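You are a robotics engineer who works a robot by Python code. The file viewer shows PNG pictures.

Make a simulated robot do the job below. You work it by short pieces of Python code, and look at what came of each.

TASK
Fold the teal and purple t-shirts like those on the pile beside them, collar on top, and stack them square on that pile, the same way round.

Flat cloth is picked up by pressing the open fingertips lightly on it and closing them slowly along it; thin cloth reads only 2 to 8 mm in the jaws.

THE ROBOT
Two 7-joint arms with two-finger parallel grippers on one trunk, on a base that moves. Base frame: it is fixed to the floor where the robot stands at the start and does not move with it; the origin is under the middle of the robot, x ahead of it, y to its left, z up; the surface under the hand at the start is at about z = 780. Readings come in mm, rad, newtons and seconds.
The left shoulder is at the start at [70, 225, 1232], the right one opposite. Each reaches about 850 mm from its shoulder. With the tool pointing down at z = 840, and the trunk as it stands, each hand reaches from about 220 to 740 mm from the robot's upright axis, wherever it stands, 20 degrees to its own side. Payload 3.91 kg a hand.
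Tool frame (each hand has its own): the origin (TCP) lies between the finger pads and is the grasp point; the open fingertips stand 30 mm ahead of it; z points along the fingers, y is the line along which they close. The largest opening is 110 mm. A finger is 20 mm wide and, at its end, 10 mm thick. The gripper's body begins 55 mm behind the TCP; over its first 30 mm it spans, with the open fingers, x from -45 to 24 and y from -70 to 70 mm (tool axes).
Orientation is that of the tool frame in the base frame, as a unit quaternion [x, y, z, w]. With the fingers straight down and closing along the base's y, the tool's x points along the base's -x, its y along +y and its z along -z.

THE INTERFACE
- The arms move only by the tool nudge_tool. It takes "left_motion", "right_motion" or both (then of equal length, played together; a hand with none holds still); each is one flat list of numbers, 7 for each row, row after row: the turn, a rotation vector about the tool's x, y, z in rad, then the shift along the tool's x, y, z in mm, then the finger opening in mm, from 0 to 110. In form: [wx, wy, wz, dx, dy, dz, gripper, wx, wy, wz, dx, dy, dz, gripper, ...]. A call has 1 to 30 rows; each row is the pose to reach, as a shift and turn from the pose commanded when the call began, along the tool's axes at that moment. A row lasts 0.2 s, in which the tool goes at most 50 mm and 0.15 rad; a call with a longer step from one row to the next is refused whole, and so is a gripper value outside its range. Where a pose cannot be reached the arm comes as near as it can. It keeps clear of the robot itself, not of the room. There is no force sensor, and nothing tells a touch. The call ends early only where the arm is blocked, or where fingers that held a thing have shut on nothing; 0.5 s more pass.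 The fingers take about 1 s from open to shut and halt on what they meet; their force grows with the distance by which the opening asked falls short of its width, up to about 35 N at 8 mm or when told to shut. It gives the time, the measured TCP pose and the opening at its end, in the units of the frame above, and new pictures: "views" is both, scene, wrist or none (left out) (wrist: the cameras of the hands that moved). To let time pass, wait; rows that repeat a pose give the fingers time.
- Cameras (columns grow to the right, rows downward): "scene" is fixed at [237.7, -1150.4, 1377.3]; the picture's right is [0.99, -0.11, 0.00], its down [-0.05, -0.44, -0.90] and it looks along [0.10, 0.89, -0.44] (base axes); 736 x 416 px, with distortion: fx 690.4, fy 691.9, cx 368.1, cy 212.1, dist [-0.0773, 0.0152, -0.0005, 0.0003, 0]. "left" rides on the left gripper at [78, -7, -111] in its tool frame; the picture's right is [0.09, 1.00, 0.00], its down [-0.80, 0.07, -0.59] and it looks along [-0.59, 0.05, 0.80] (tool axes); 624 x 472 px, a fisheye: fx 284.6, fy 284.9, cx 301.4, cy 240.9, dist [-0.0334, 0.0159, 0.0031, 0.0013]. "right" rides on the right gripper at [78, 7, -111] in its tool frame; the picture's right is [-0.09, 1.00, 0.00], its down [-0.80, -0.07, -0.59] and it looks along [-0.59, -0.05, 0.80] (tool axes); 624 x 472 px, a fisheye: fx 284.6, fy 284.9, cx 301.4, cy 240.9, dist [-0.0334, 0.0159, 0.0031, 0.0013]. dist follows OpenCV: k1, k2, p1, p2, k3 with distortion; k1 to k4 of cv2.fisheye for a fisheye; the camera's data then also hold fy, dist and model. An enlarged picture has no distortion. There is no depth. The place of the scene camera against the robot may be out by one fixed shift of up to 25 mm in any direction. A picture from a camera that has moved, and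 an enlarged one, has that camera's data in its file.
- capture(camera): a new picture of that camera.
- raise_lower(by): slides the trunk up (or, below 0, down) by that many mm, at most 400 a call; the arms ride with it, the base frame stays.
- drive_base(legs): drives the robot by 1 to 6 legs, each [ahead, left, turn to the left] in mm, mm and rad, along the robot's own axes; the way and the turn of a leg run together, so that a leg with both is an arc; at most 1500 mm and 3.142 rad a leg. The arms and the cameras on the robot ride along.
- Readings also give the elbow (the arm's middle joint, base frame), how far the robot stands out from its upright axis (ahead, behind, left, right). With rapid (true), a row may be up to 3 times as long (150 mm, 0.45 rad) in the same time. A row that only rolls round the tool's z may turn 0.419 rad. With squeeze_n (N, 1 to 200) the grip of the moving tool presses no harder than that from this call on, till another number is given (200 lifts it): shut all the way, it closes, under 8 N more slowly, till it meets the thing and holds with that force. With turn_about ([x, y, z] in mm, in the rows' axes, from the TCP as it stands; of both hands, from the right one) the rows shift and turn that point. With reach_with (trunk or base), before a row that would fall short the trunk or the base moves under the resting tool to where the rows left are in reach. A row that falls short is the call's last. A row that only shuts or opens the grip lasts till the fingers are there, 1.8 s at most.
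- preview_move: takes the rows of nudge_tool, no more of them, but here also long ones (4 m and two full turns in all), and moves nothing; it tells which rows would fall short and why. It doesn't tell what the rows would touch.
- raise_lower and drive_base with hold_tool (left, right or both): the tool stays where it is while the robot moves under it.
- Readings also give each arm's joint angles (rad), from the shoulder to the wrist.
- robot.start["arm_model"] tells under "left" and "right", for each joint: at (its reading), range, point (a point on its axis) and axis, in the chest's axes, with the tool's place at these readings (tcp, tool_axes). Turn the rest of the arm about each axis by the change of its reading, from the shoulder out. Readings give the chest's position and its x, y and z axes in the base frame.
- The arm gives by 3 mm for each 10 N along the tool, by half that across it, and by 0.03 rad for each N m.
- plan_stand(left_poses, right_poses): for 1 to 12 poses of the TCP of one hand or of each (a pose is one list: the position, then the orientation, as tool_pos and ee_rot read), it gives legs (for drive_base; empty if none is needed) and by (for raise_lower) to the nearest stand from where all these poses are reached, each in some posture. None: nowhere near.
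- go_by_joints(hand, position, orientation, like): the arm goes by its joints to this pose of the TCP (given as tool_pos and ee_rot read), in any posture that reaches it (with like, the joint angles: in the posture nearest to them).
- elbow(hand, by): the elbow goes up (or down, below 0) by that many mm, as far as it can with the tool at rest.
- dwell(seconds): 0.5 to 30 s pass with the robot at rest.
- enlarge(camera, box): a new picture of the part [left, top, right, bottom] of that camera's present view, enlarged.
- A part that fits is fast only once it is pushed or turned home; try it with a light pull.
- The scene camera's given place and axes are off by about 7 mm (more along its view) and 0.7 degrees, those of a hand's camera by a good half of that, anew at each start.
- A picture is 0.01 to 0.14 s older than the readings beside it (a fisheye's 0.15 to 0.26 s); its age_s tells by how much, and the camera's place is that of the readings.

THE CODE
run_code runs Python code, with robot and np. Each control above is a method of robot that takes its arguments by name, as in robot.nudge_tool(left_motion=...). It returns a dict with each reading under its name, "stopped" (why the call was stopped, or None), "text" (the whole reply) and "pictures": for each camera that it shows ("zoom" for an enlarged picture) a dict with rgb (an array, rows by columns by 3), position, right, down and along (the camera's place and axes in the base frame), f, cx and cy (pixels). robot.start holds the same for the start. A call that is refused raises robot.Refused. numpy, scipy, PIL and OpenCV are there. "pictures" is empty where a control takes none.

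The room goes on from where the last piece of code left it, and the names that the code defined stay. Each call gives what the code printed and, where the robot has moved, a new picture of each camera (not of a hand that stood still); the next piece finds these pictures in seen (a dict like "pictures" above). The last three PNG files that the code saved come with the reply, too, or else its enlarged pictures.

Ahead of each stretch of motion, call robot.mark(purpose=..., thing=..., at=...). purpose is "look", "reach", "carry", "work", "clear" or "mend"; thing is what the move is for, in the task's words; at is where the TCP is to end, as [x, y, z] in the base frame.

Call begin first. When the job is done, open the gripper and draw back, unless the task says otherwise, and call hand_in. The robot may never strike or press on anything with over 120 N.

Request:
begin()

```text
The code runs in /workdir/runs/start0.
time: 0.0
left_tool_pos: [512.8, -5.3, 1049.4]
left_ee_rot: [0.001, 1.0, 0.001, 0.002]
left_gripper_width: 110.0
left_joint angles: [1.997, 0.105, -1.906, 1.379, -1.368, 0.463, 2.819]
left_elbow: [346.0, 238.0, 1349.0]
right_tool_pos: [336.1, -386.8, 1079.3]
right_ee_rot: [0.001, 1.0, 0.001, -0.001]
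right_gripper_width: 110.0
right_joint angles: [0.194, 2.192, -0.115, 2.241, -1.241, 0.532, 2.236]
right_elbow: [56.0, -470.0, 1405.0]
trunk travel left (down, up): [-727.0, 213.0]
robot x, y, heading: [0.3, 2.0, -0.003]
stands out: [560.0, 260.0, 310.0, 550.0]
chest position: [4.3, -2.2, 1231.3]
chest axes: [[1.0, 0.0, -0.0035], [0.0, 1.0, 0.0018], [0.0035, -0.0018, 1.0]]
at 0 s; pictures: scene, right, left
```

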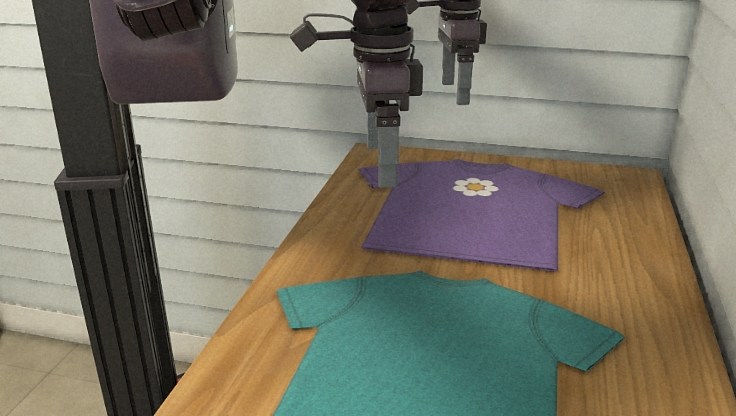

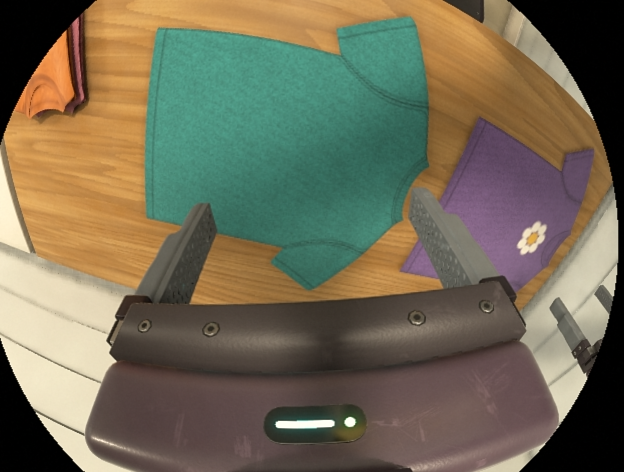

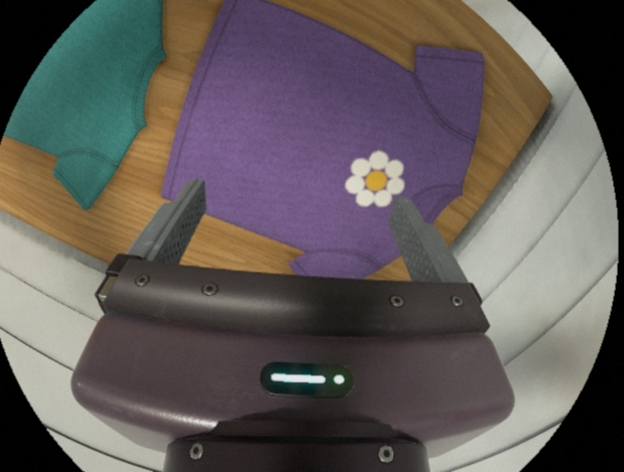

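```python
import numpy as np, cv2, json
from PIL import Image
from scipy.spatial.transform import Rotation as Rot
S=robot.start
print(S.keys())
for k,v in S['pictures'].items():
    print(k,{a:(b if a!='rgb' else b.shape) for a,b in v.items()})
print(S['arm_model'])
print(S['text'])
```

```text
dict_keys(['stopped', 'text', 'time', 'left_tool_pos', 'left_ee_rot', 'left_gripper_width', 'left_joint angles', 'left_elbow', 'right_tool_pos', 'right_ee_rot', 'right_gripper_width', 'right_joint angles', 'right_elbow', 'trunk travel left (down, up)', 'robot x, y, heading', 'stands out', 'chest position', 'chest axes', 'pictures', 'arm_model'])
scene {'position': array([  237.7, -1150.4,  1377.3]), 'right': array([ 0.9942, -0.1071,  0.    ]), 'down': array([-0.0472, -0.4384, -0.8975]), 'along': array([ 0.0961,  0.8924, -0.4409]), 'f': 690.4, 'cx': 368.1, 'cy': 212.1, 'fy': 691.9, 'dist': array([-0.0773,  0.0152, -0.0005,  0.0003,  0.    ]), 'model': 'radial', 'age_s': 0.02, 'rgb': (416, 736, 3)}
right {'position': array([ 257.1, -380.6, 1190.8]), 'right': array([0.0899, 0.9959, 0.0017]), 'down': array([ 0.8012, -0.0734,  0.5939]), 'along': array([ 0.5916, -0.052 , -0.8046]), 'f': 284.6, 'cx': 301.4, 'cy': 240.9, 'fy': 284.9, 'dist': array([-0.0334,  0.0159,  0.0031,  0.0013]), 'model': 'fisheye', 'age_s': 0.224, 'rgb': (472, 624, 3)}
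left {'position': array([ 434.7,  -12.8, 1159.9]), 'right': array([-0.085 ,  0.9964,  0.0011]), 'down': array([0.7988, 0.0675, 0.5977]), 'along': array([ 0.5954,  0.0517, -0.8017]), 'f': 284.6, 'cx': 301.4, 'cy': 240.9, 'fy': 284.9, 'dist': array([-0.0334,  0.0159,  0.0031,  0.0013]), 'model': 'fisheye', 'age_s': 0.211, 'rgb': (472, 624, 3)}
{'left': {'at': [1.99596, 0.10455, -1.90625, 1.37881, -1.36886, 0.46304, 2.81958], 'range': [[-1.15192, 2.96706], [-0.40143, 2.56563], [-2.56563, 2.56563], [0.03491, 2.51327], [-1.46608, 1.46608], [-2.00713, 2.00713], [-3.00197, 3.00197]], 'point': [[65.6, 157.2, 0.1], [65.6, 227.2, 0.0], [147.1, 236.7, 37.2], [341.5, 239.9, 118.9], [471.0, -11.5, 78.6], [503.5, -1.2, 11.8], [504.1, -1.3, -43.2]], 'axis': [[0.0, -1.0, 0.0018], [-0.4157, 0.0016, 0.9095], [-0.9045, -0.1051, -0.4133], [0.3613, 0.3259, -0.8736], [-0.8447, -0.2825, -0.4547], [-0.3145, 0.9492, -0.0055], [-0.0102, 0.0024, 0.9999]], 'slides': [False, False, False, False, False, False, False], 'tcp': [505.4, -1.6, -178.2], 'tool_axes': [[-0.9999, 0.0021, -0.0102], [0.0021, 1.0, -0.0023], [0.0102, -0.0024, -0.9999]]}, 'right': {'at': [0.19373, 2.19196, -0.11606, 2.2417, -1.24093, 0.53215, 2.23489], 'range': [[-1.15192, 2.96706], [-0.40143, 2.56563], [-2.56563, 2.56563], [0.03491, 2.51327], [-1.46608, 1.46608], [-2.00713, 2.00713], [-3.00197, 3.00197]], 'point': [[65.6, -152.8, 0.7], [65.6, -222.8, 0.8], [55.4, -295.9, 52.3], [51.3, -467.8, 174.5], [303.6, -352.5, 106.2], [327.4, -382.6, 41.8], [327.7, -382.7, -13.2]], 'axis': [[0.0, -1.0, 0.0018], [-0.9806, -0.0003, -0.196], [-0.114, -0.8122, 0.5721], [-0.0448, 0.5795, 0.8138], [0.5277, -0.6779, 0.5118], [0.788, 0.6157, 0.0031], [0.0056, -0.0021, -1.0]], 'slides': [False, False, False, False, False, False, False], 'tcp': [328.4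, -383.0, -148.2], 'tool_axes': [[-1.0, 0.0009, -0.0056], [0.0009, 1.0, -0.0021], [0.0056, -0.0021, -1.0]]}}
time: 0.0
left_tool_pos: [512.8, -5.3, 1049.4]
left_ee_rot: [0.001, 1.0, 0.001, 0.002]
left_gripper_width: 110.0
left_joint angles: [1.997, 0.105, -1.906, 1.379, -1.368, 0.463, 2.819]
left_elbow: [346.0, 238.0, 1349.0]
right_tool_pos: [336.1, -386.8, 1079.3]
right_ee_rot: [0.001, 1.0, 0.001, -0.001]
right_gripper_width: 110.0
right_joint angles: [0.194, 2.192, -0.115, 2.241, -1.241, 0.532, 2.236]
right_elbow: [56.0, -470.0, 1405.0]
trunk travel left (down, up): [-727.0, 213.0]
robot x, y, heading: [0.3, 2.0, -0.003]
stands out: [560.0, 260.0, 310.0, 550.0]
chest position: [4.3, -2.2, 1231.3]
chest axes: [[1.0, 0.0, -0.0035], [0.0, 1.0, 0.0018], [0.0035, -0.0018, 1.0]]
at 0 s; pictures: none, as the robot has not moved
```

```python
def proj(p,P):
    P=np.asarray(P,float); sh=P.shape[:-1]; d=P.reshape(-1,3)-np.array(p['position'])
    X=d@np.array(p['right']);Y=d@np.array(p['down']);Z=d@np.array(p['along'])
    fy=p.get('fy',p['f']); m=p.get('model',None)
    if m=='fisheye':
        r=np.hypot(X,Y); th=np.arctan2(r,Z); k=p['dist']
        td=th*(1+k[0]*th**2+k[1]*th**4+k[2]*th**6+k[3]*th**8)
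        s=td/np.maximum(r,1e-9); x=X*s;y=Y*s
        bad=th>1.45
    else:
        x=X/np.maximum(Z,1e-6);y=Y/np.maximum(Z,1e-6); bad=Z<=0
        if m=='radial':
            k=p['dist']; r2=x*x+y*y; bad=bad|(r2>1.2)
            g=1+k[0]*r2+k[1]*r2**2+k[4]*r2**3
            x,y=x*g+2*k[2]*x*y+k[3]*(r2+2*x*x), y*g+k[2]*(r2+2*y*y)+2*k[3]*x*y
    u=p['f']*x+p['cx'];v=fy*y+p['cy']
    u[bad]=-1e4;v[bad]=-1e4
    return np.stack([u,v],-1).reshape(sh+(2,))
def ray(p,uv):
    uv=np.asarray(uv,float).reshape(-1,2); fy=p.get('fy',p['f']); m=p.get('model',None)
    K=np.array([[p['f'],0,p['cx']],[0,fy,p['cy']],[0,0,1]])
    if m=='fisheye':
        x=(uv[:,0]-p['cx'])/p['f'];y=(uv[:,1]-p['cy'])/fy; td=np.hypot(x,y); th=td.copy();k=p['dist']
        for i in range(30): th=td/(1+k[0]*th**2+k[1]*th**4+k[2]*th**6+k[3]*th**8)
        s=np.sin(th)/np.maximum(td,1e-9); c=np.stack([x*s,y*s,np.cos(th)],1)
    else:
        if m=='radial': n=cv2.undistortPoints(uv.reshape(-1,1,2),K,np.array(p['dist'])).reshape(-1,2)
        else: n=np.stack([(uv[:,0]-p['cx'])/p['f'],(uv[:,1]-p['cy'])/fy],1)
        c=np.c_[n,np.ones(len(n))]; c/=np.linalg.norm(c,axis=1)[:,None]
    return c@np.array([p['right'],p['down'],p['along']])
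def hit(p,uv,z=780):
    d=ray(p,uv); o=np.array(p['position']); t=(z-o[2])/d[:,2]
    return o+d*t[:,None]
def tri(obs):
    A=np.zeros((3,3));b=np.zeros(3)
    for p,uv in obs:
        d=ray(p,uv)[0];M=np.eye(3)-np.outer(d,d);A+=M;b+=M@np.array(p['position'])
    X=np.linalg.solve(A,b)
    return X,[np.linalg.norm((np.eye(3)-np.outer(ray(p,uv)[0],ray(p,uv)[0]))@(X-np.array(p['position']))) for p,uv in obs]
def topmap(p,x0,x1,y0,y1,z=780,s=1.0,grid=50,name=None):
    # picture: up = +x, left = +y
    xs=np.arange(x1,x0,-1/s); ys=np.arange(y1,y0,-1/s)
    X,Y=np.meshgrid(xs,ys,indexing='ij'); P=np.stack([X,Y,np.full_like(X,z)],-1)
    uv=proj(p,P).astype(np.float32)
    im=cv2.remap(np.ascontiguousarray(p['rgb']),uv[...,0],uv[...,1],cv2.INTER_CUBIC)
    if grid:
        ov=im.copy()
        for x in range(int(np.ceil(x0/grid)*grid),int(x1),grid):
            r=int(round((x1-x)*s)); cv2.line(ov,(0,r),(im.shape[1],r),(255,255,255),1)
        for y in range(int(np.ceil(y0/grid)*grid),int(y1),grid):
            c=int(round((y1-y)*s)); cv2.line(ov,(c,0),(c,im.shape[0]),(255,255,255),1)
        im=cv2.addWeighted(im,0.75,ov,0.25,0)
        for x in range(int(np.ceil(x0/grid)*grid),int(x1),grid):
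            r=int(round((x1-x)*s)); cv2.putText(im,str(x),(2,r-2),0,0.38,(255,255,0),1,cv2.LINE_AA)
        for y in range(int(np.ceil(y0/grid)*grid),int(y1),grid):
            c=int(round((y1-y)*s)); cv2.putText(im,str(y),(c-12,10),0,0.38,(255,255,0),1,cv2.LINE_AA)
    if name: Image.fromarray(im).save(name)
    return im
P0=S['pictures']
for k in ['scene','left','right']:
    topmap(P0[k],100,1000,-1200,600,s=0.8,grid=100,name=f'm_{k}.png')
```

```text
at 0 s; pictures: m_scene.png, m_left.png, m_right.png
```

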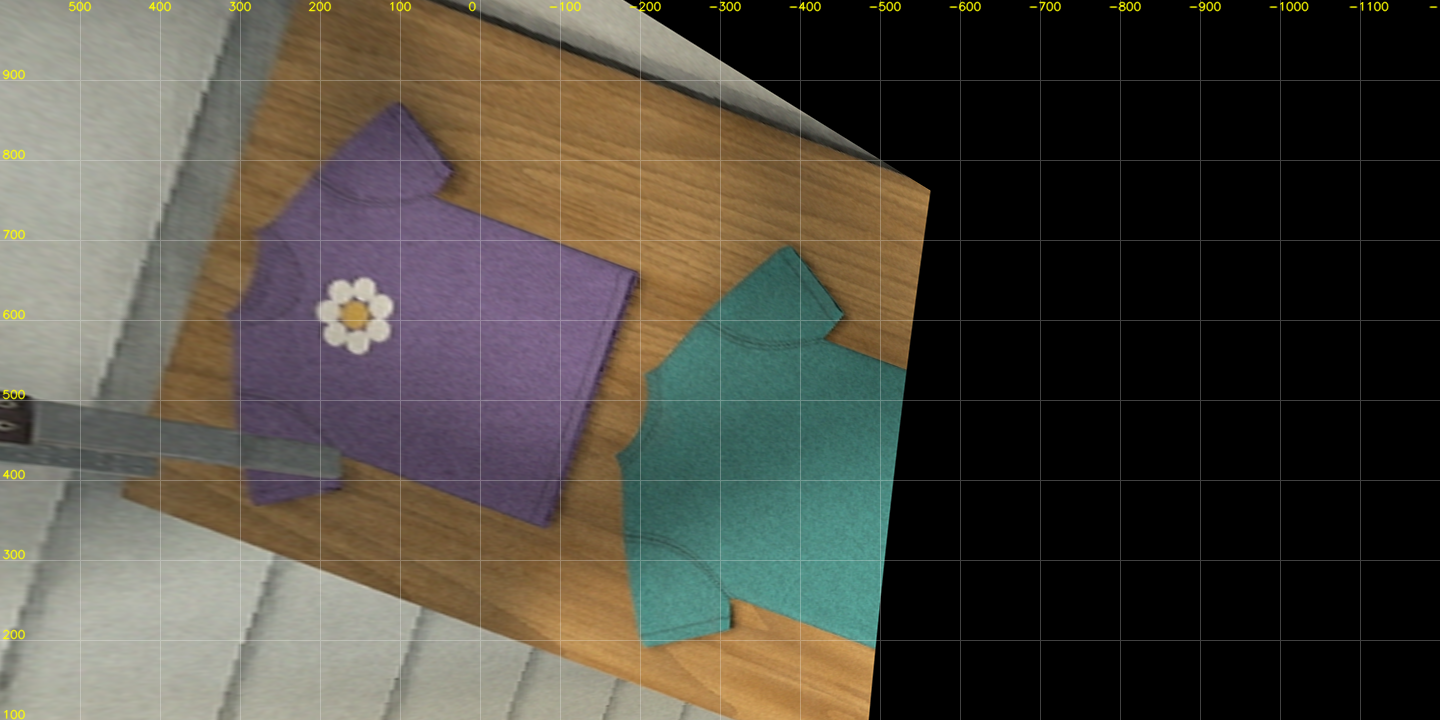

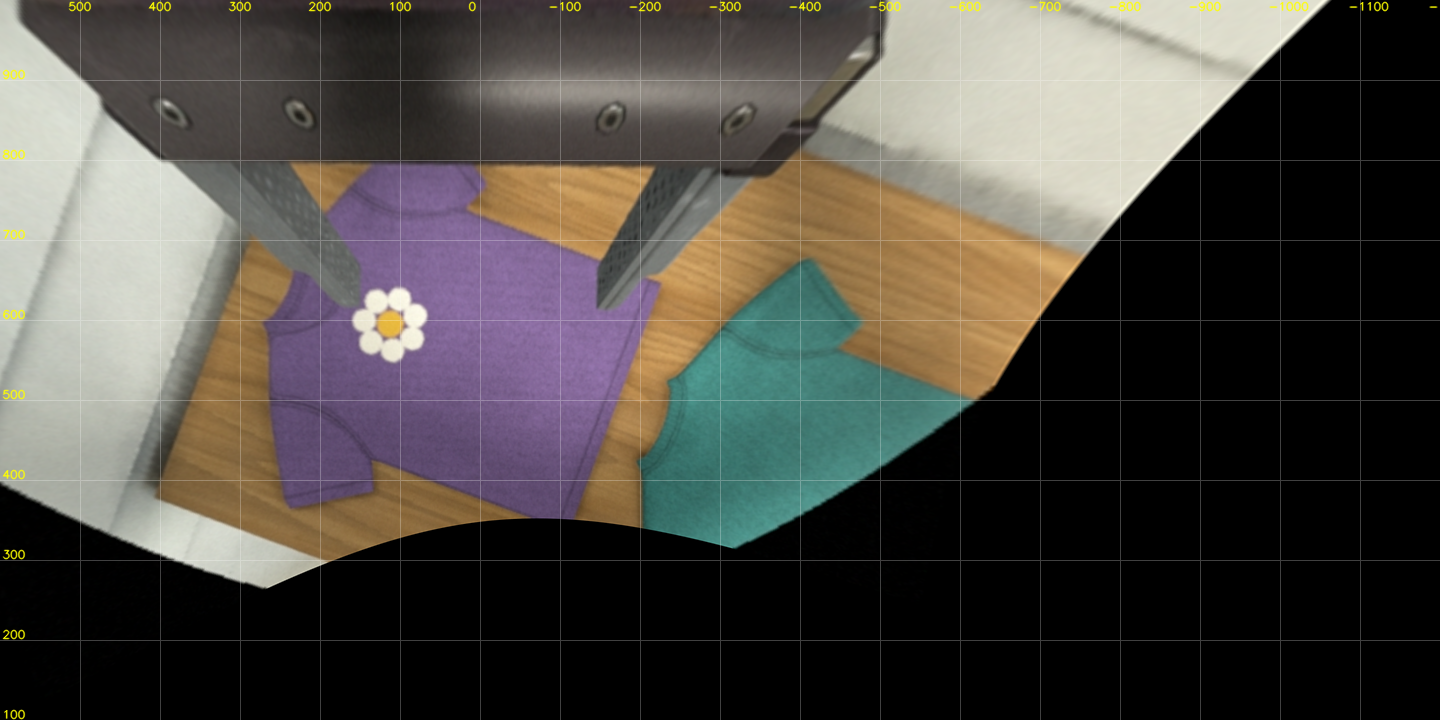

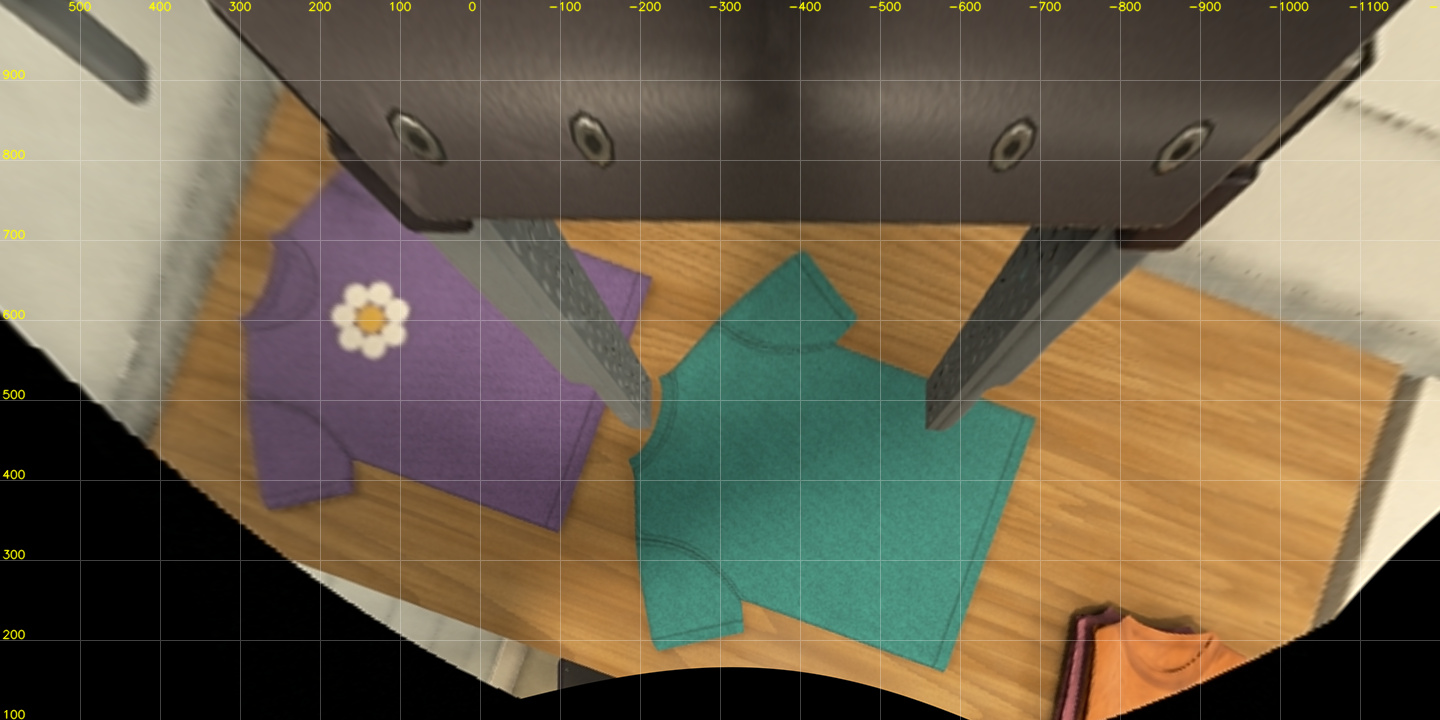

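```python
z1=robot.enlarge(camera='right',box=[0,0,160,140])
z2=robot.enlarge(camera='right',box=[340,110,480,270])
z3=robot.enlarge(camera='left',box=[380,120,520,260])
for z in (z1,z2,z3): print({a:(b if a!='rgb' else b.shape) for a,b in z['pictures']['zoom'].items()})
```

```text
{'position': array([ 257.1, -380.6, 1190.8]), 'right': array([0.0899, 0.9959, 0.0017]), 'down': array([ 0.8012, -0.0734,  0.5939]), 'along': array([ 0.5916, -0.052 , -0.8046]), 'f': 360.0, 'cx': 771.9, 'cy': 771.9, 'age_s': 0.224, 'rgb': (624, 624, 3)}
{'position': array([ 257.1, -380.6, 1190.8]), 'right': array([0.0899, 0.9959, 0.0017]), 'down': array([ 0.8012, -0.0734,  0.5939]), 'along': array([ 0.5916, -0.052 , -0.8046]), 'f': 873.3, 'cx': -102.7, 'cy': 518.9, 'age_s': 0.224, 'rgb': (624, 624, 3)}
{'position': array([ 434.7,  -12.8, 1159.9]), 'right': array([-0.085 ,  0.9964,  0.0011]), 'down': array([0.7988, 0.0675, 0.5977]), 'along': array([ 0.5954,  0.0517, -0.8017]), 'f': 783.2, 'cx': -223.1, 'cy': 512.0, 'age_s': 0.211, 'rgb': (624, 624, 3)}
at 0 s; pictures: 002_zoom.png, 003_zoom.png, 004_zoom.png
```

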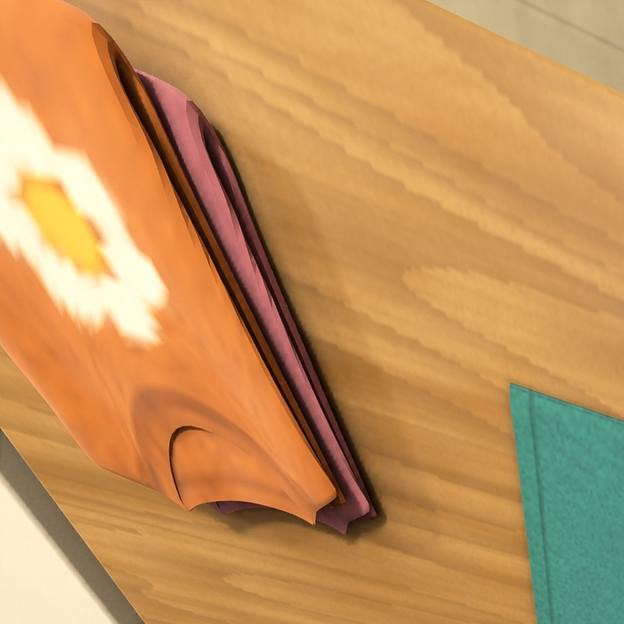

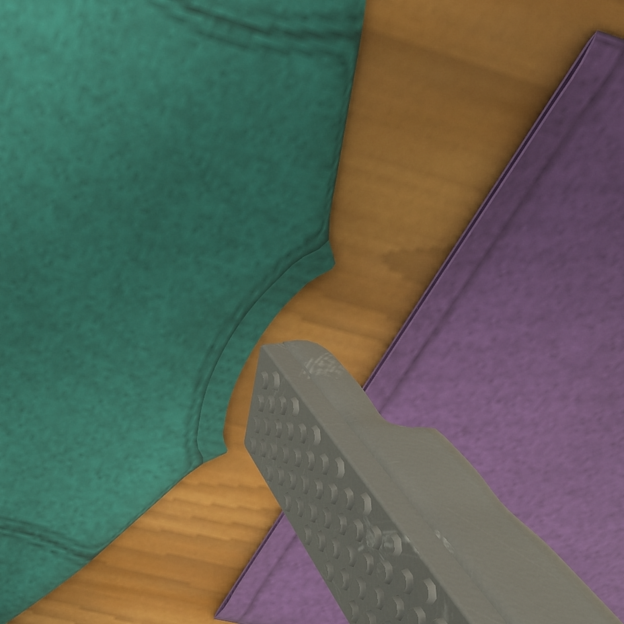

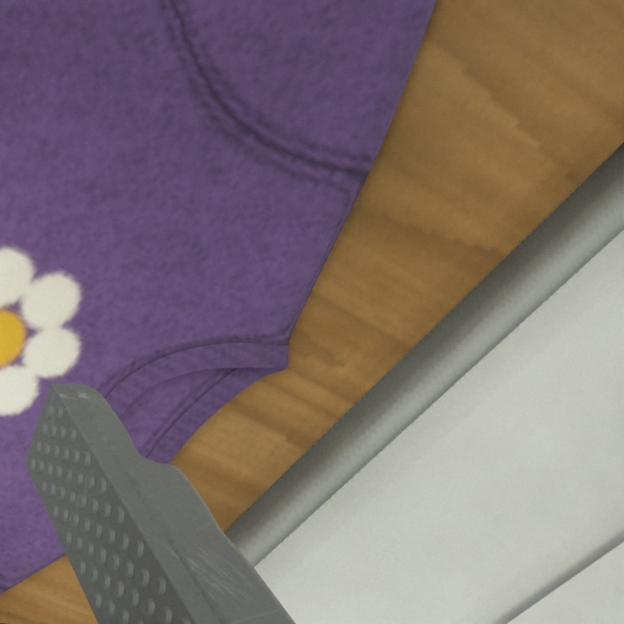

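```python
zp=z1['pictures']['zoom']
topmap(zp,-200,400,-1100,-500,z=800,s=1.5,grid=50,name='m_pile.png')
for i,b in enumerate([[0,0,100,130],[0,0,60,80]]):
    z=robot.enlarge(camera='right',box=b); p=z['pictures']['zoom']; print(p['f'],p['cx'],p['cy'],p['rgb'].shape)
    Image.fromarray(p['rgb']).save(f'zz{i}.png')
```

```text
383.1 821.5 821.5 (624, 624, 3)
512.2 1098.2 1098.2 (624, 624, 3)
at 0 s; pictures: m_pile.png, zz0.png, zz1.png
```

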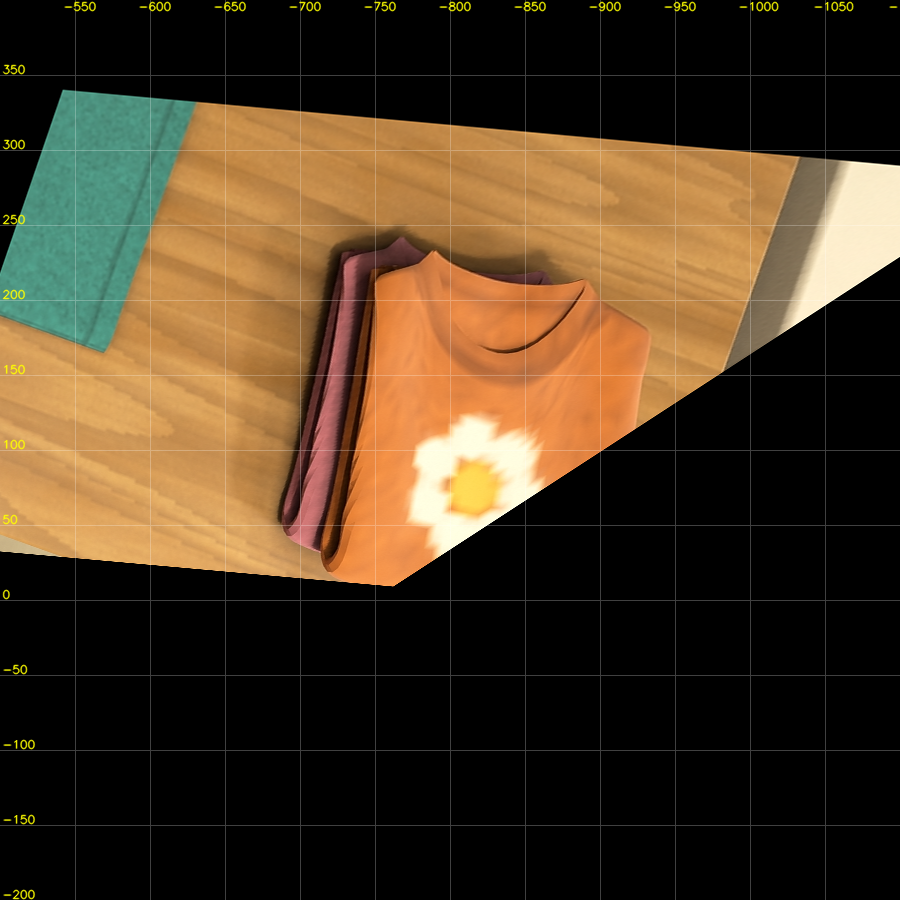

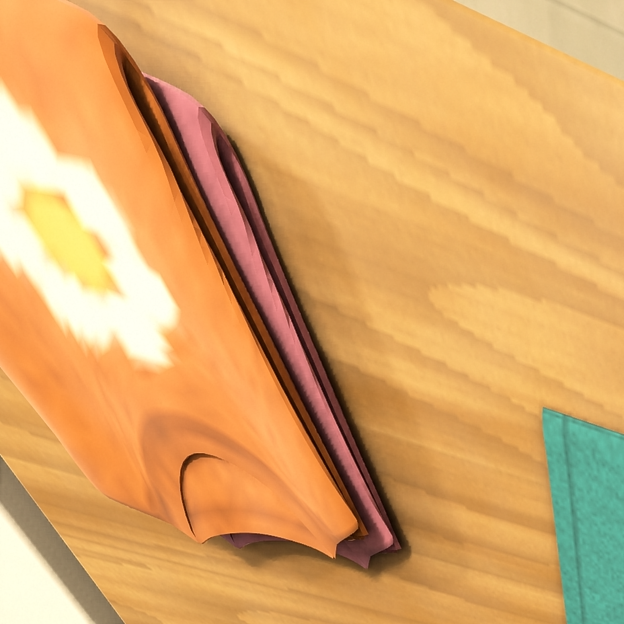

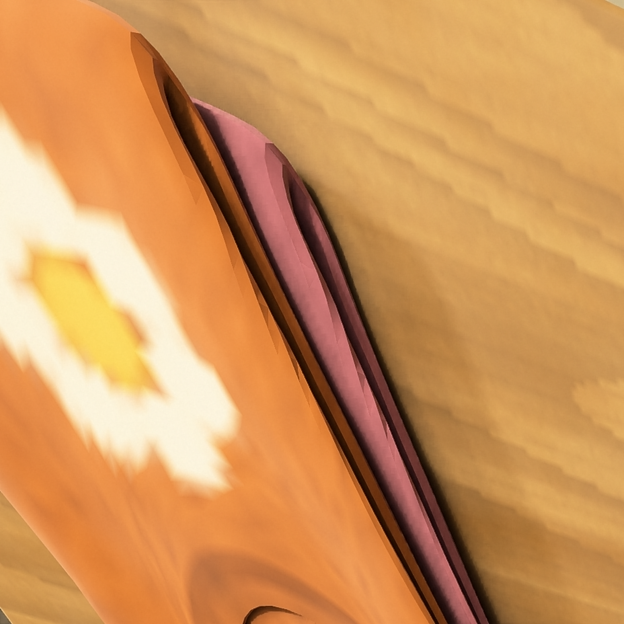

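```python
sc=P0['scene']
def hity(p,uv,y):
    d=ray(p,uv); o=np.array(p['position']); t=(y-o[1])/d[:,1]; return o+d*t[:,None]
print('trunk',hity(sc,[[115,103],[225,98],[237,60]],-100).round())
print('column',hity(sc,[[55,182],[125,180],[143,150],[105,412],[175,380]],-80).round())
print('table',hit(sc,[[358,143],[155,414],[660,168],[734,400]]).round())
zs=[]
for b in ([340,130,620,290],[260,255,640,416],[20,0,300,416]):
    z=robot.enlarge(camera='scene',box=b); zs.append(z['pictures']['zoom'])
```

```text
trunk [[ -41. -100. 1065.]
 [ 128. -100. 1067.]
 [ 151. -100. 1125.]]
column [[-163.  -80.  930.]
 [ -50.  -80.  928.]
 [ -13.  -80.  979.]
 [-166.  -80.  440.]
 [ -21.  -80.  509.]]
table [[ 384.  444.  780.]
 [  44. -478.  780.]
 [1057.  214.  780.]
 [ 777. -536.  780.]]
at 0 s; pictures: 007_zoom.png, 008_zoom.png, 009_zoom.png
```

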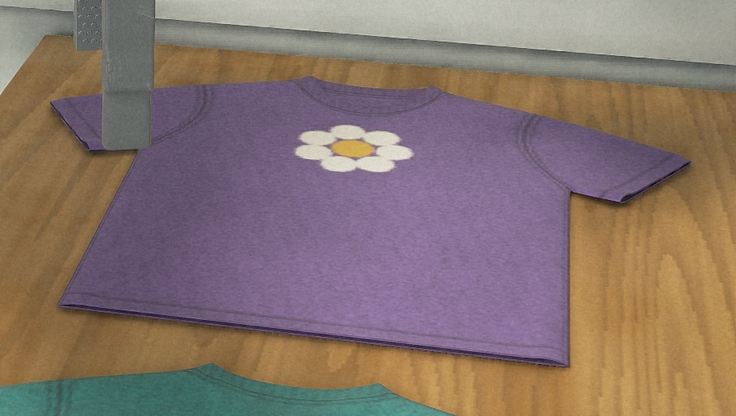

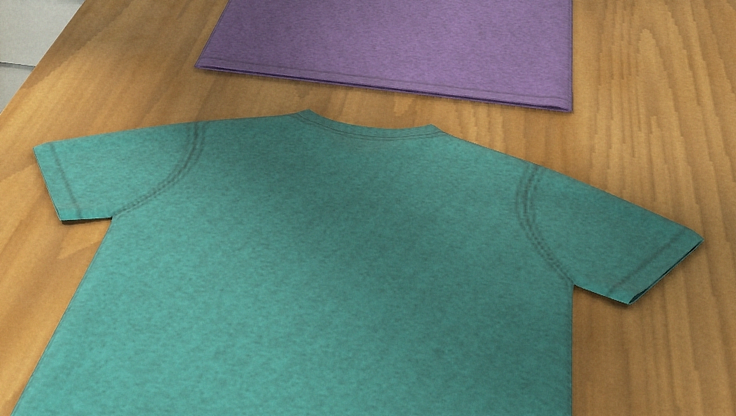

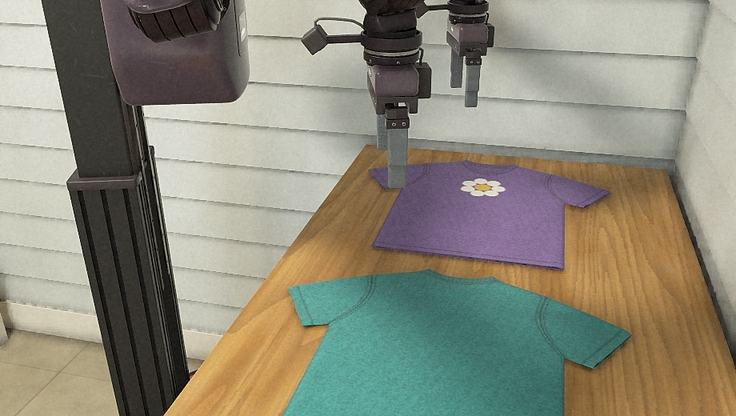

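```python
from scipy.optimize import least_squares
AM=S['arm_model']
def rotm(a,t):
    K=np.array([[0,-a[2],a[1]],[a[2],0,-a[0]],[-a[1],a[0],0]]); return np.eye(3)+np.sin(t)*K+(1-np.cos(t))*K@K
ARM={h:dict(at=np.array(AM[h]['at']),rng=np.array(AM[h]['range']),pt=np.array(AM[h]['point']),ax=np.array([np.array(a)/np.linalg.norm(a) for a in AM[h]['axis']]),tcp=np.array(AM[h]['tcp']),R=Rot.from_matrix(np.array(AM[h]['tool_axes']).T).as_matrix()) for h in ('left','right')}
def fk(h,q,jac=False):
    A=ARM[h];R=np.eye(3);t=np.zeros(3);pts=[];axs=[]
    for i in range(7):
        pts.append(R@A['pt'][i]+t);axs.append(R@A['ax'][i])
        Ri=rotm(A['ax'][i],q[i]-A['at'][i]); t=t+R@(A['pt'][i]-Ri@A['pt'][i]); R=R@Ri
    p=R@A['tcp']+t; Rt=R@A['R']
    if jac:
        J=np.array([np.r_[np.cross(a,p-c),a*200] for a,c in zip(axs,pts)]).T
        return p,Rt,J,pts
    return p,Rt,pts
def ik(h,p,R,q0,it=80):
    A=ARM[h];q=np.array(q0,float);lo=A['rng'][:,0]+0.04;hi=A['rng'][:,1]-0.04
    for k in range(it):
        pp,RR,J,pts=fk(h,q,True)
        e=np.r_[p-pp,200*Rot.from_matrix(R@RR.T).as_rotvec()]
        if np.linalg.norm(e)<0.5:break
        Jm=J.copy()
        for rep in range(3):
            dq=Jm.T@np.linalg.solve(Jm@Jm.T+100*np.eye(6),e)
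            b=((q<=lo)&(dq<0))|((q>=hi)&(dq>0))
            if not b.any():break
            Jm[:,b]=0
        dq*=min(1,0.3/max(abs(dq).max(),1e-9)); q=np.clip(q+dq,lo,hi)
    return q,np.linalg.norm(e),pts
# table axes
e=hit(sc,[[358,143],[155,414]]);d=e[0]-e[1];print('edge angle',np.degrees(np.arctan2(d[1],d[0]))-90)
TH=np.radians(-19.5)
RT=Rot.from_euler('z',TH).as_matrix()
def W(P): return np.asarray(P,float)@RT.T     # table -> base
def T(P): return np.asarray(P,float)@RT       # base -> table
RD=np.diag([-1.,1,-1])
def ori(yaw=0,pu=0,pv=0):
    # table axes; yaw ccw (deg); pu: fingers lean to +u; pv: fingers lean to +v
    return (Rot.from_euler('x',pv,degrees=True)*Rot.from_euler('y',-pu,degrees=True)*Rot.from_euler('z',yaw,degrees=True)).as_matrix()@RD
def test(h,tip,R,stand,q0=None,cz=1231):
    bu,bv,bh=stand; Rb=Rot.from_euler('z',bh,degrees=True).as_matrix()
    p=np.array(tip,float)-30*R[:,2]
    return ik(h,Rb.T@(p-np.array([bu+4,bv,cz])),Rb.T@R,ARM[h]['at'] if q0 is None else q0)
for cz in (1231,1150):
  for bu in (30,60,90):
    st=(bu,-320,0);out=[]
    for h,tip,R in [('left',(283,-170,780),ori(30)),('left',(570,-170,795),ori(0,-40)),('left',(570,-170,795),ori(0,-25)),('left',(755,-175,780),ori(-30)),('left',(470,-175,800),ori(0,40)),
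                    ('right',(358,-455,780),ori()),('right',(470,-455,795),ori(0,-45)),('right',(670,-455,780),ori()),('right',(560,-455,795),ori(0,40))]:
        q,er,pts=test(h,tip,R,st,cz=cz); out.append(round(er))
    print(cz,bu,out)
print(np.round(fk('left',S['left_joint angles'])[0]))
```

```text
edge angle -20.2684994759324
1231 30 [31, 87, 18, 62, 0, 58, 148, 159, 84]
1231 60 [29, 53, 0, 38, 0, 56, 136, 144, 78]
1231 90 [26, 35, 0, 13, 0, 57, 126, 130, 74]
1150 30 [61, 65, 5, 47, 0, 24, 114, 116, 32]
1150 60 [64, 36, 0, 25, 0, 30, 101, 100, 35]
1150 90 [69, 21, 0, 0, 4, 35, 89, 86, 29]
[ 506.   -2. -178.]
at 0 s; pictures: none, as the robot has not moved
```

```python
rng=np.random.default_rng(0)
def multi(h,tip,R,st,cz=1231,n=14):
    A=ARM[h];res=[]
    for i in range(n):
        q0=A['at'] if i==0 else rng.uniform(A['rng'][:,0],A['rng'][:,1])
        q,er,pts=test(h,tip,R,st,q0,cz); res.append((er,q,pts[3]))
    res.sort(key=lambda r:r[0]); return res
np.set_printoptions(precision=2,suppress=True,linewidth=160)
st=(60,-320,0)
for h,tip,R in [('left',(283,-170,780),ori(30)),('left',(570,-170,795),ori(0,-40)),('left',(755,-175,780),ori(-30)),('left',(470,-175,800),ori(0,40)),
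                    ('right',(358,-455,780),ori()),('right',(470,-455,795),ori(0,-45)),('right',(670,-455,780),ori()),('right',(560,-455,795),ori(0,40))]:
    r=multi(h,tip,R,st,cz=1190)
    print(h,tip)
    for er,q,el in r[:5]: print('   ',round(er),q,el.round())
```

```text
left (283, -170, 780)
    0 [ 1.5   0.72 -2.1   2.45 -1.22 -0.46 -2.53] [302. 411. -26.]
    0 [ 1.22  0.81 -1.82  2.43 -1.43 -0.53 -2.57] [273. 430. -80.]
    0 [ 2.93  2.39  2.18  2.46  1.   -1.82  0.67] [  29.  420. -228.]
    45 [-0.04  1.   -0.62  2.45 -1.43 -0.84  2.96] [  75.  472. -174.]
    54 [ 2.93  2.2   2.53  2.47 -1.3  -1.11  2.86] [  43.  462. -186.]
left (570, -170, 795)
    23 [ 1.13 -0.18 -0.17  0.07  0.56 -1.97 -0.4 ] [ 342.  171. -106.]
    23 [ 1.13 -0.18 -0.17  0.07  0.56 -1.97 -0.4 ] [ 342.  171. -106.]
    23 [ 1.13 -0.07  0.23  0.07 -0.56 -1.97  0.66] [ 345.  210. -109.]
    23 [ 1.13 -0.07  0.23  0.07 -0.56 -1.97  0.66] [ 345.  210. -109.]
    23 [ 1.13 -0.07  0.23  0.07 -0.56 -1.97  0.66] [ 345.  210. -109.]
left (755, -175, 780)
    0 [ 1.14 -0.15 -0.02  0.24  0.23 -1.38 -0.6 ] [ 344.  182. -104.]
    0 [ 1.21 -0.08 -0.11  0.12 -0.3  -1.32 -0.11] [353. 200. -85.]
    28 [ 1.53 -0.2   2.53  0.48  0.83  0.8  -2.76] [359. 210. -65.]
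    28 [ 1.55 -0.04 -2.53  0.54 -0.82  0.77  1.99] [356. 174. -58.]
    30 [ 1.52 -0.06 -2.53  0.46 -0.86  0.8   1.94] [353. 167. -67.]
left (470, -175, 800)
    0 [ 1.28  0.9  -1.95  2.28 -0.79 -1.18  2.56] [257. 450. -65.]
    0 [ 1.83  0.35 -2.52  2.28 -0.85 -0.98 -2.96] [346. 318.  59.]
    0 [ 0.06  0.88 -1.05  2.29  0.63 -1.21  0.64] [  90.  446. -205.]
    0 [ 0.52  1.05 -1.36  2.31 -0.04 -1.25  1.5 ] [ 152.  478. -141.]
    0 [ 0.86  1.04 -1.6   2.3  -0.45 -1.23  2.01] [ 195.  475. -111.]
right (358, -455, 780)
    0 [-0.14  0.49 -0.73  2.28  0.8  -1.94  0.05] [  43. -353. -269.]
    0 [-0.43 -0.34  0.01  2.27 -0.92 -1.96  0.73] [ -34. -122. -265.]
    0 [-0.4   0.13 -0.33  2.3  -0.03 -1.88  0.38] [ -33. -256. -281.]
    0 [-0.33  0.29 -0.47  2.3   0.31 -1.89  0.24] [ -10. -300. -280.]
    4 [ 1.2   0.79 -1.66  2.22 -1.43 -0.41  2.96] [ 275. -423.  -80.]
right (470, -455, 795)
    3 [ 1.58 -0.01 -2.53  0.94 -1.43  1.16  2.2 ] [ 366. -208.  -11.]
    24 [ 1.62 -0.36  2.53  1.06  1.43  0.88 -1.99] [ 351. -127.    0.]
    49 [ 1.28  0.18 -2.53  0.63  1.43  1.97 -1.51] [ 346. -266.  -99.]
    49 [ 1.28  0.18 -2.53  0.63  1.43  1.97 -1.51] [ 346. -266.  -99.]
    49 [ 1.28  0.18 -2.53  0.63  1.43  1.97 -1.51] [ 346. -266.  -99.]
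right (670, -455, 780)
    0 [ 0.83 -0.19 -0.27  0.74  1.35 -1.65 -1.03] [ 297. -161. -181.]
    0 [ 1.34  0.2  -1.53  0.7  -1.4  -0.13  2.06] [ 356. -263.  -64.]
    0 [ 0.62 -0.09 -0.21  1.11  0.31 -1.75 -0.09] [ 255. -193. -230.]
    0 [ 0.69 -0.11  0.07  1.   -0.84 -1.74  0.85] [ 272. -192. -216.]
    0 [ 1.32  0.2  -1.47  0.69 -1.42 -0.19  2.03] [ 355. -263.  -70.]
right (560, -455, 795)
    0 [-0.11  0.33 -0.54  2.05  0.46 -1.17  0.17] [  52. -310. -287.]
    0 [-0.05  0.46 -0.59  2.05  0.27 -1.19  0.47] [  70. -348. -273.]
    0 [-0.1   0.34 -0.54  2.05  0.45 -1.17  0.19] [  54. -313. -286.]
    19 [ 1.88  0.21 -2.53  2.02 -0.8  -0.76 -2.96] [ 352. -273.   76.]
    47 [ 2.93  2.53  2.53  2.16  0.39 -0.95  0.48] [  29. -387. -248.]
at 0 s; pictures: none, as the robot has not moved
```

```python
TH=np.radians(-20.0); RT=Rot.from_euler('z',TH).as_matrix()
for b in ([0,100,120,330],[300,0,624,160]):
    z=robot.enlarge(camera='right',box=b); p=z['pictures']['zoom']; print(p['f'],p['cx'],p['cy'],p['rgb'].shape)
```

```text
229.4 491.9 491.9 (624, 624, 3)
290.0 1.9 621.8 (624, 624, 3)
at 0 s; pictures: 010_zoom.png, 011_zoom.png
```

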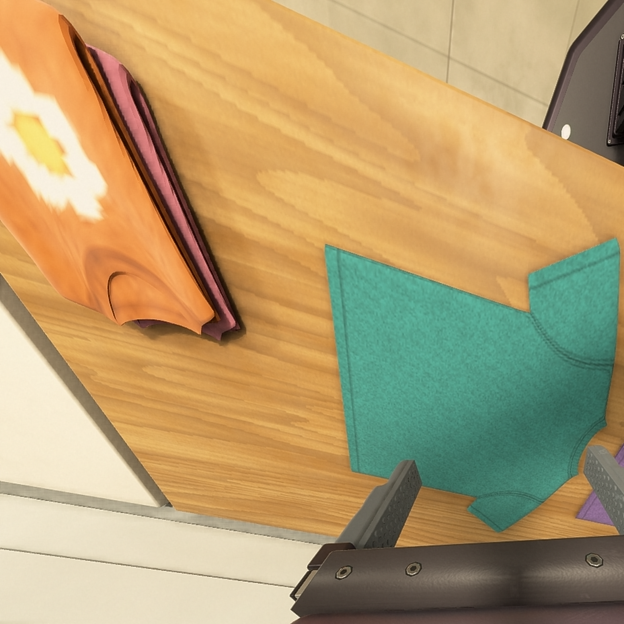

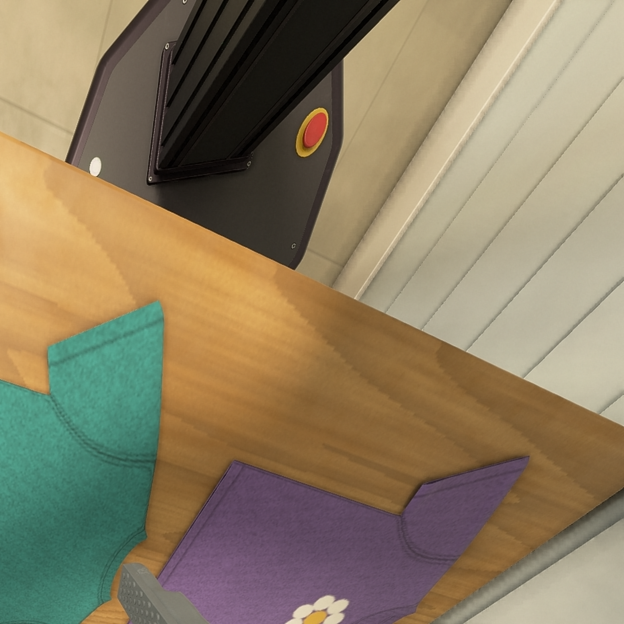

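```python
last=S
def upd(r):
    global last
    last=r
    if r.get('stopped'): print('STOPPED',r['stopped'])
    return r
def leg_to(bu,bv,bh):
    x,y,h=last['robot x, y, heading']; tgt=W([bu,bv,0])[:2]; dh=TH+np.radians(bh)-h
    d=tgt-np.array([x,y]); c,s=np.cos(h),np.sin(h); dl=np.array([c*d[0]+s*d[1],-s*d[0]+c*d[1]])
    if abs(dh)>1e-4:
        V=np.array([[np.sin(dh),-(1-np.cos(dh))],[1-np.cos(dh),np.sin(dh)]])/dh; dl=np.linalg.solve(V,dl)
    return [float(dl[0]),float(dl[1]),float(dh)]
def state():
    x,y,h=last['robot x, y, heading']
    print('t',last['time'],'stand',T([x,y,0])[:2].round(),round(np.degrees(h-TH),1),'chest z',last['chest position'][2])
    for hd in ('left','right'):
        R=RT.T@Rot.from_quat(last[hd+'_ee_rot']).as_matrix(); p=T(last[hd+'_tool_pos'])
        print(hd,'tip',(p+30*R[:,2]).round(1),'z',R[:,2].round(2),'x',R[:,0].round(2),'grip',last[hd+'_gripper_width'],'q',np.round(last[hd+'_joint angles'],2),'elbow',T(last[hd+'_elbow']).round())
def tcam(p):
    q=dict(p)
    for k in ('position','right','down','along'): q[k]=T(p[k])
    return q
lg=leg_to(45,-320,0);print(lg)
robot.mark(purpose='reach',thing='teal t-shirt',at=W([558,-325,1049]).tolist())
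upd(robot.drive_base(legs=[lg]));state()
```

```text
[-10.765379570784642, -326.61820018701434, -0.3460658503988659]
t 3.0 stand [  46. -319.] -0.2 chest z 1231.3
left tip [ 558.3 -326.1 1019.3] z [ 0.  0. -1.] x [-1.  0. -0.] grip 110.0 q [ 2.    0.1  -1.91  1.38 -1.37  0.46  2.82] elbow [ 392.  -83. 1349.]
right tip [ 381.1 -707.3 1049. ] z [-0.  0. -1.] x [-1.  0.  0.] grip 110.0 q [ 0.19  2.19 -0.12  2.24 -1.24  0.53  2.23] elbow [ 101. -790. 1405.]
at 3 s; pictures: scene, right, left
```

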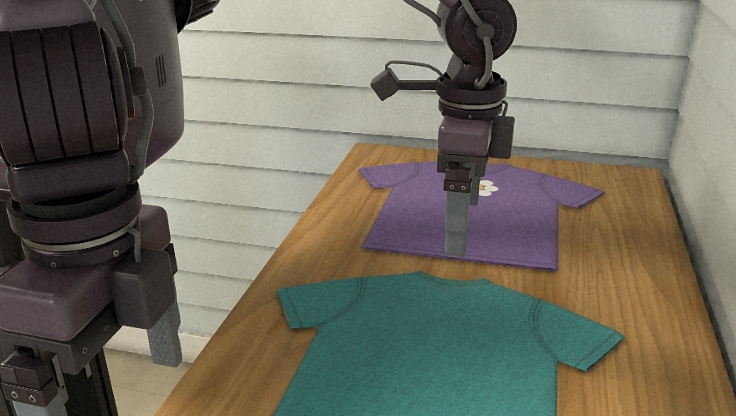

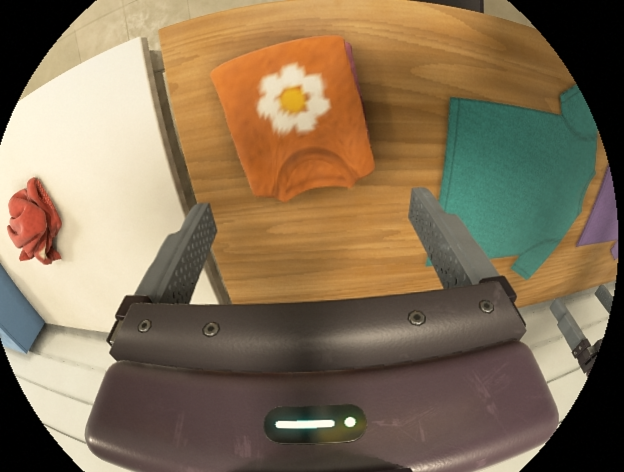

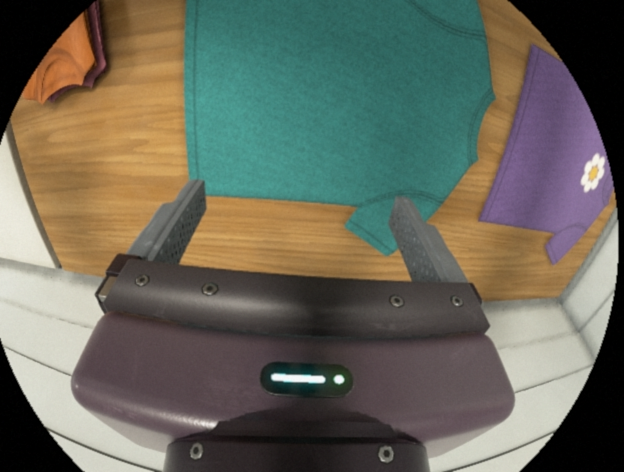

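```python
P1=dict(seen)
topmap(tcam(P1['right']),150,950,-1000,100,z=784,s=1.2,grid=50,name='a.png')
topmap(tcam(P1['left']),150,950,-950,550,z=784,s=1.0,grid=50,name='b.png')
zp1=robot.enlarge(camera='right',box=[200,20,390,210])['pictures']['zoom']
topmap(tcam(zp1),200,550,-900,-550,z=810,s=2.4,grid=50,name='c.png')
```

```text
at 3 s; pictures: a.png, b.png, c.png
```

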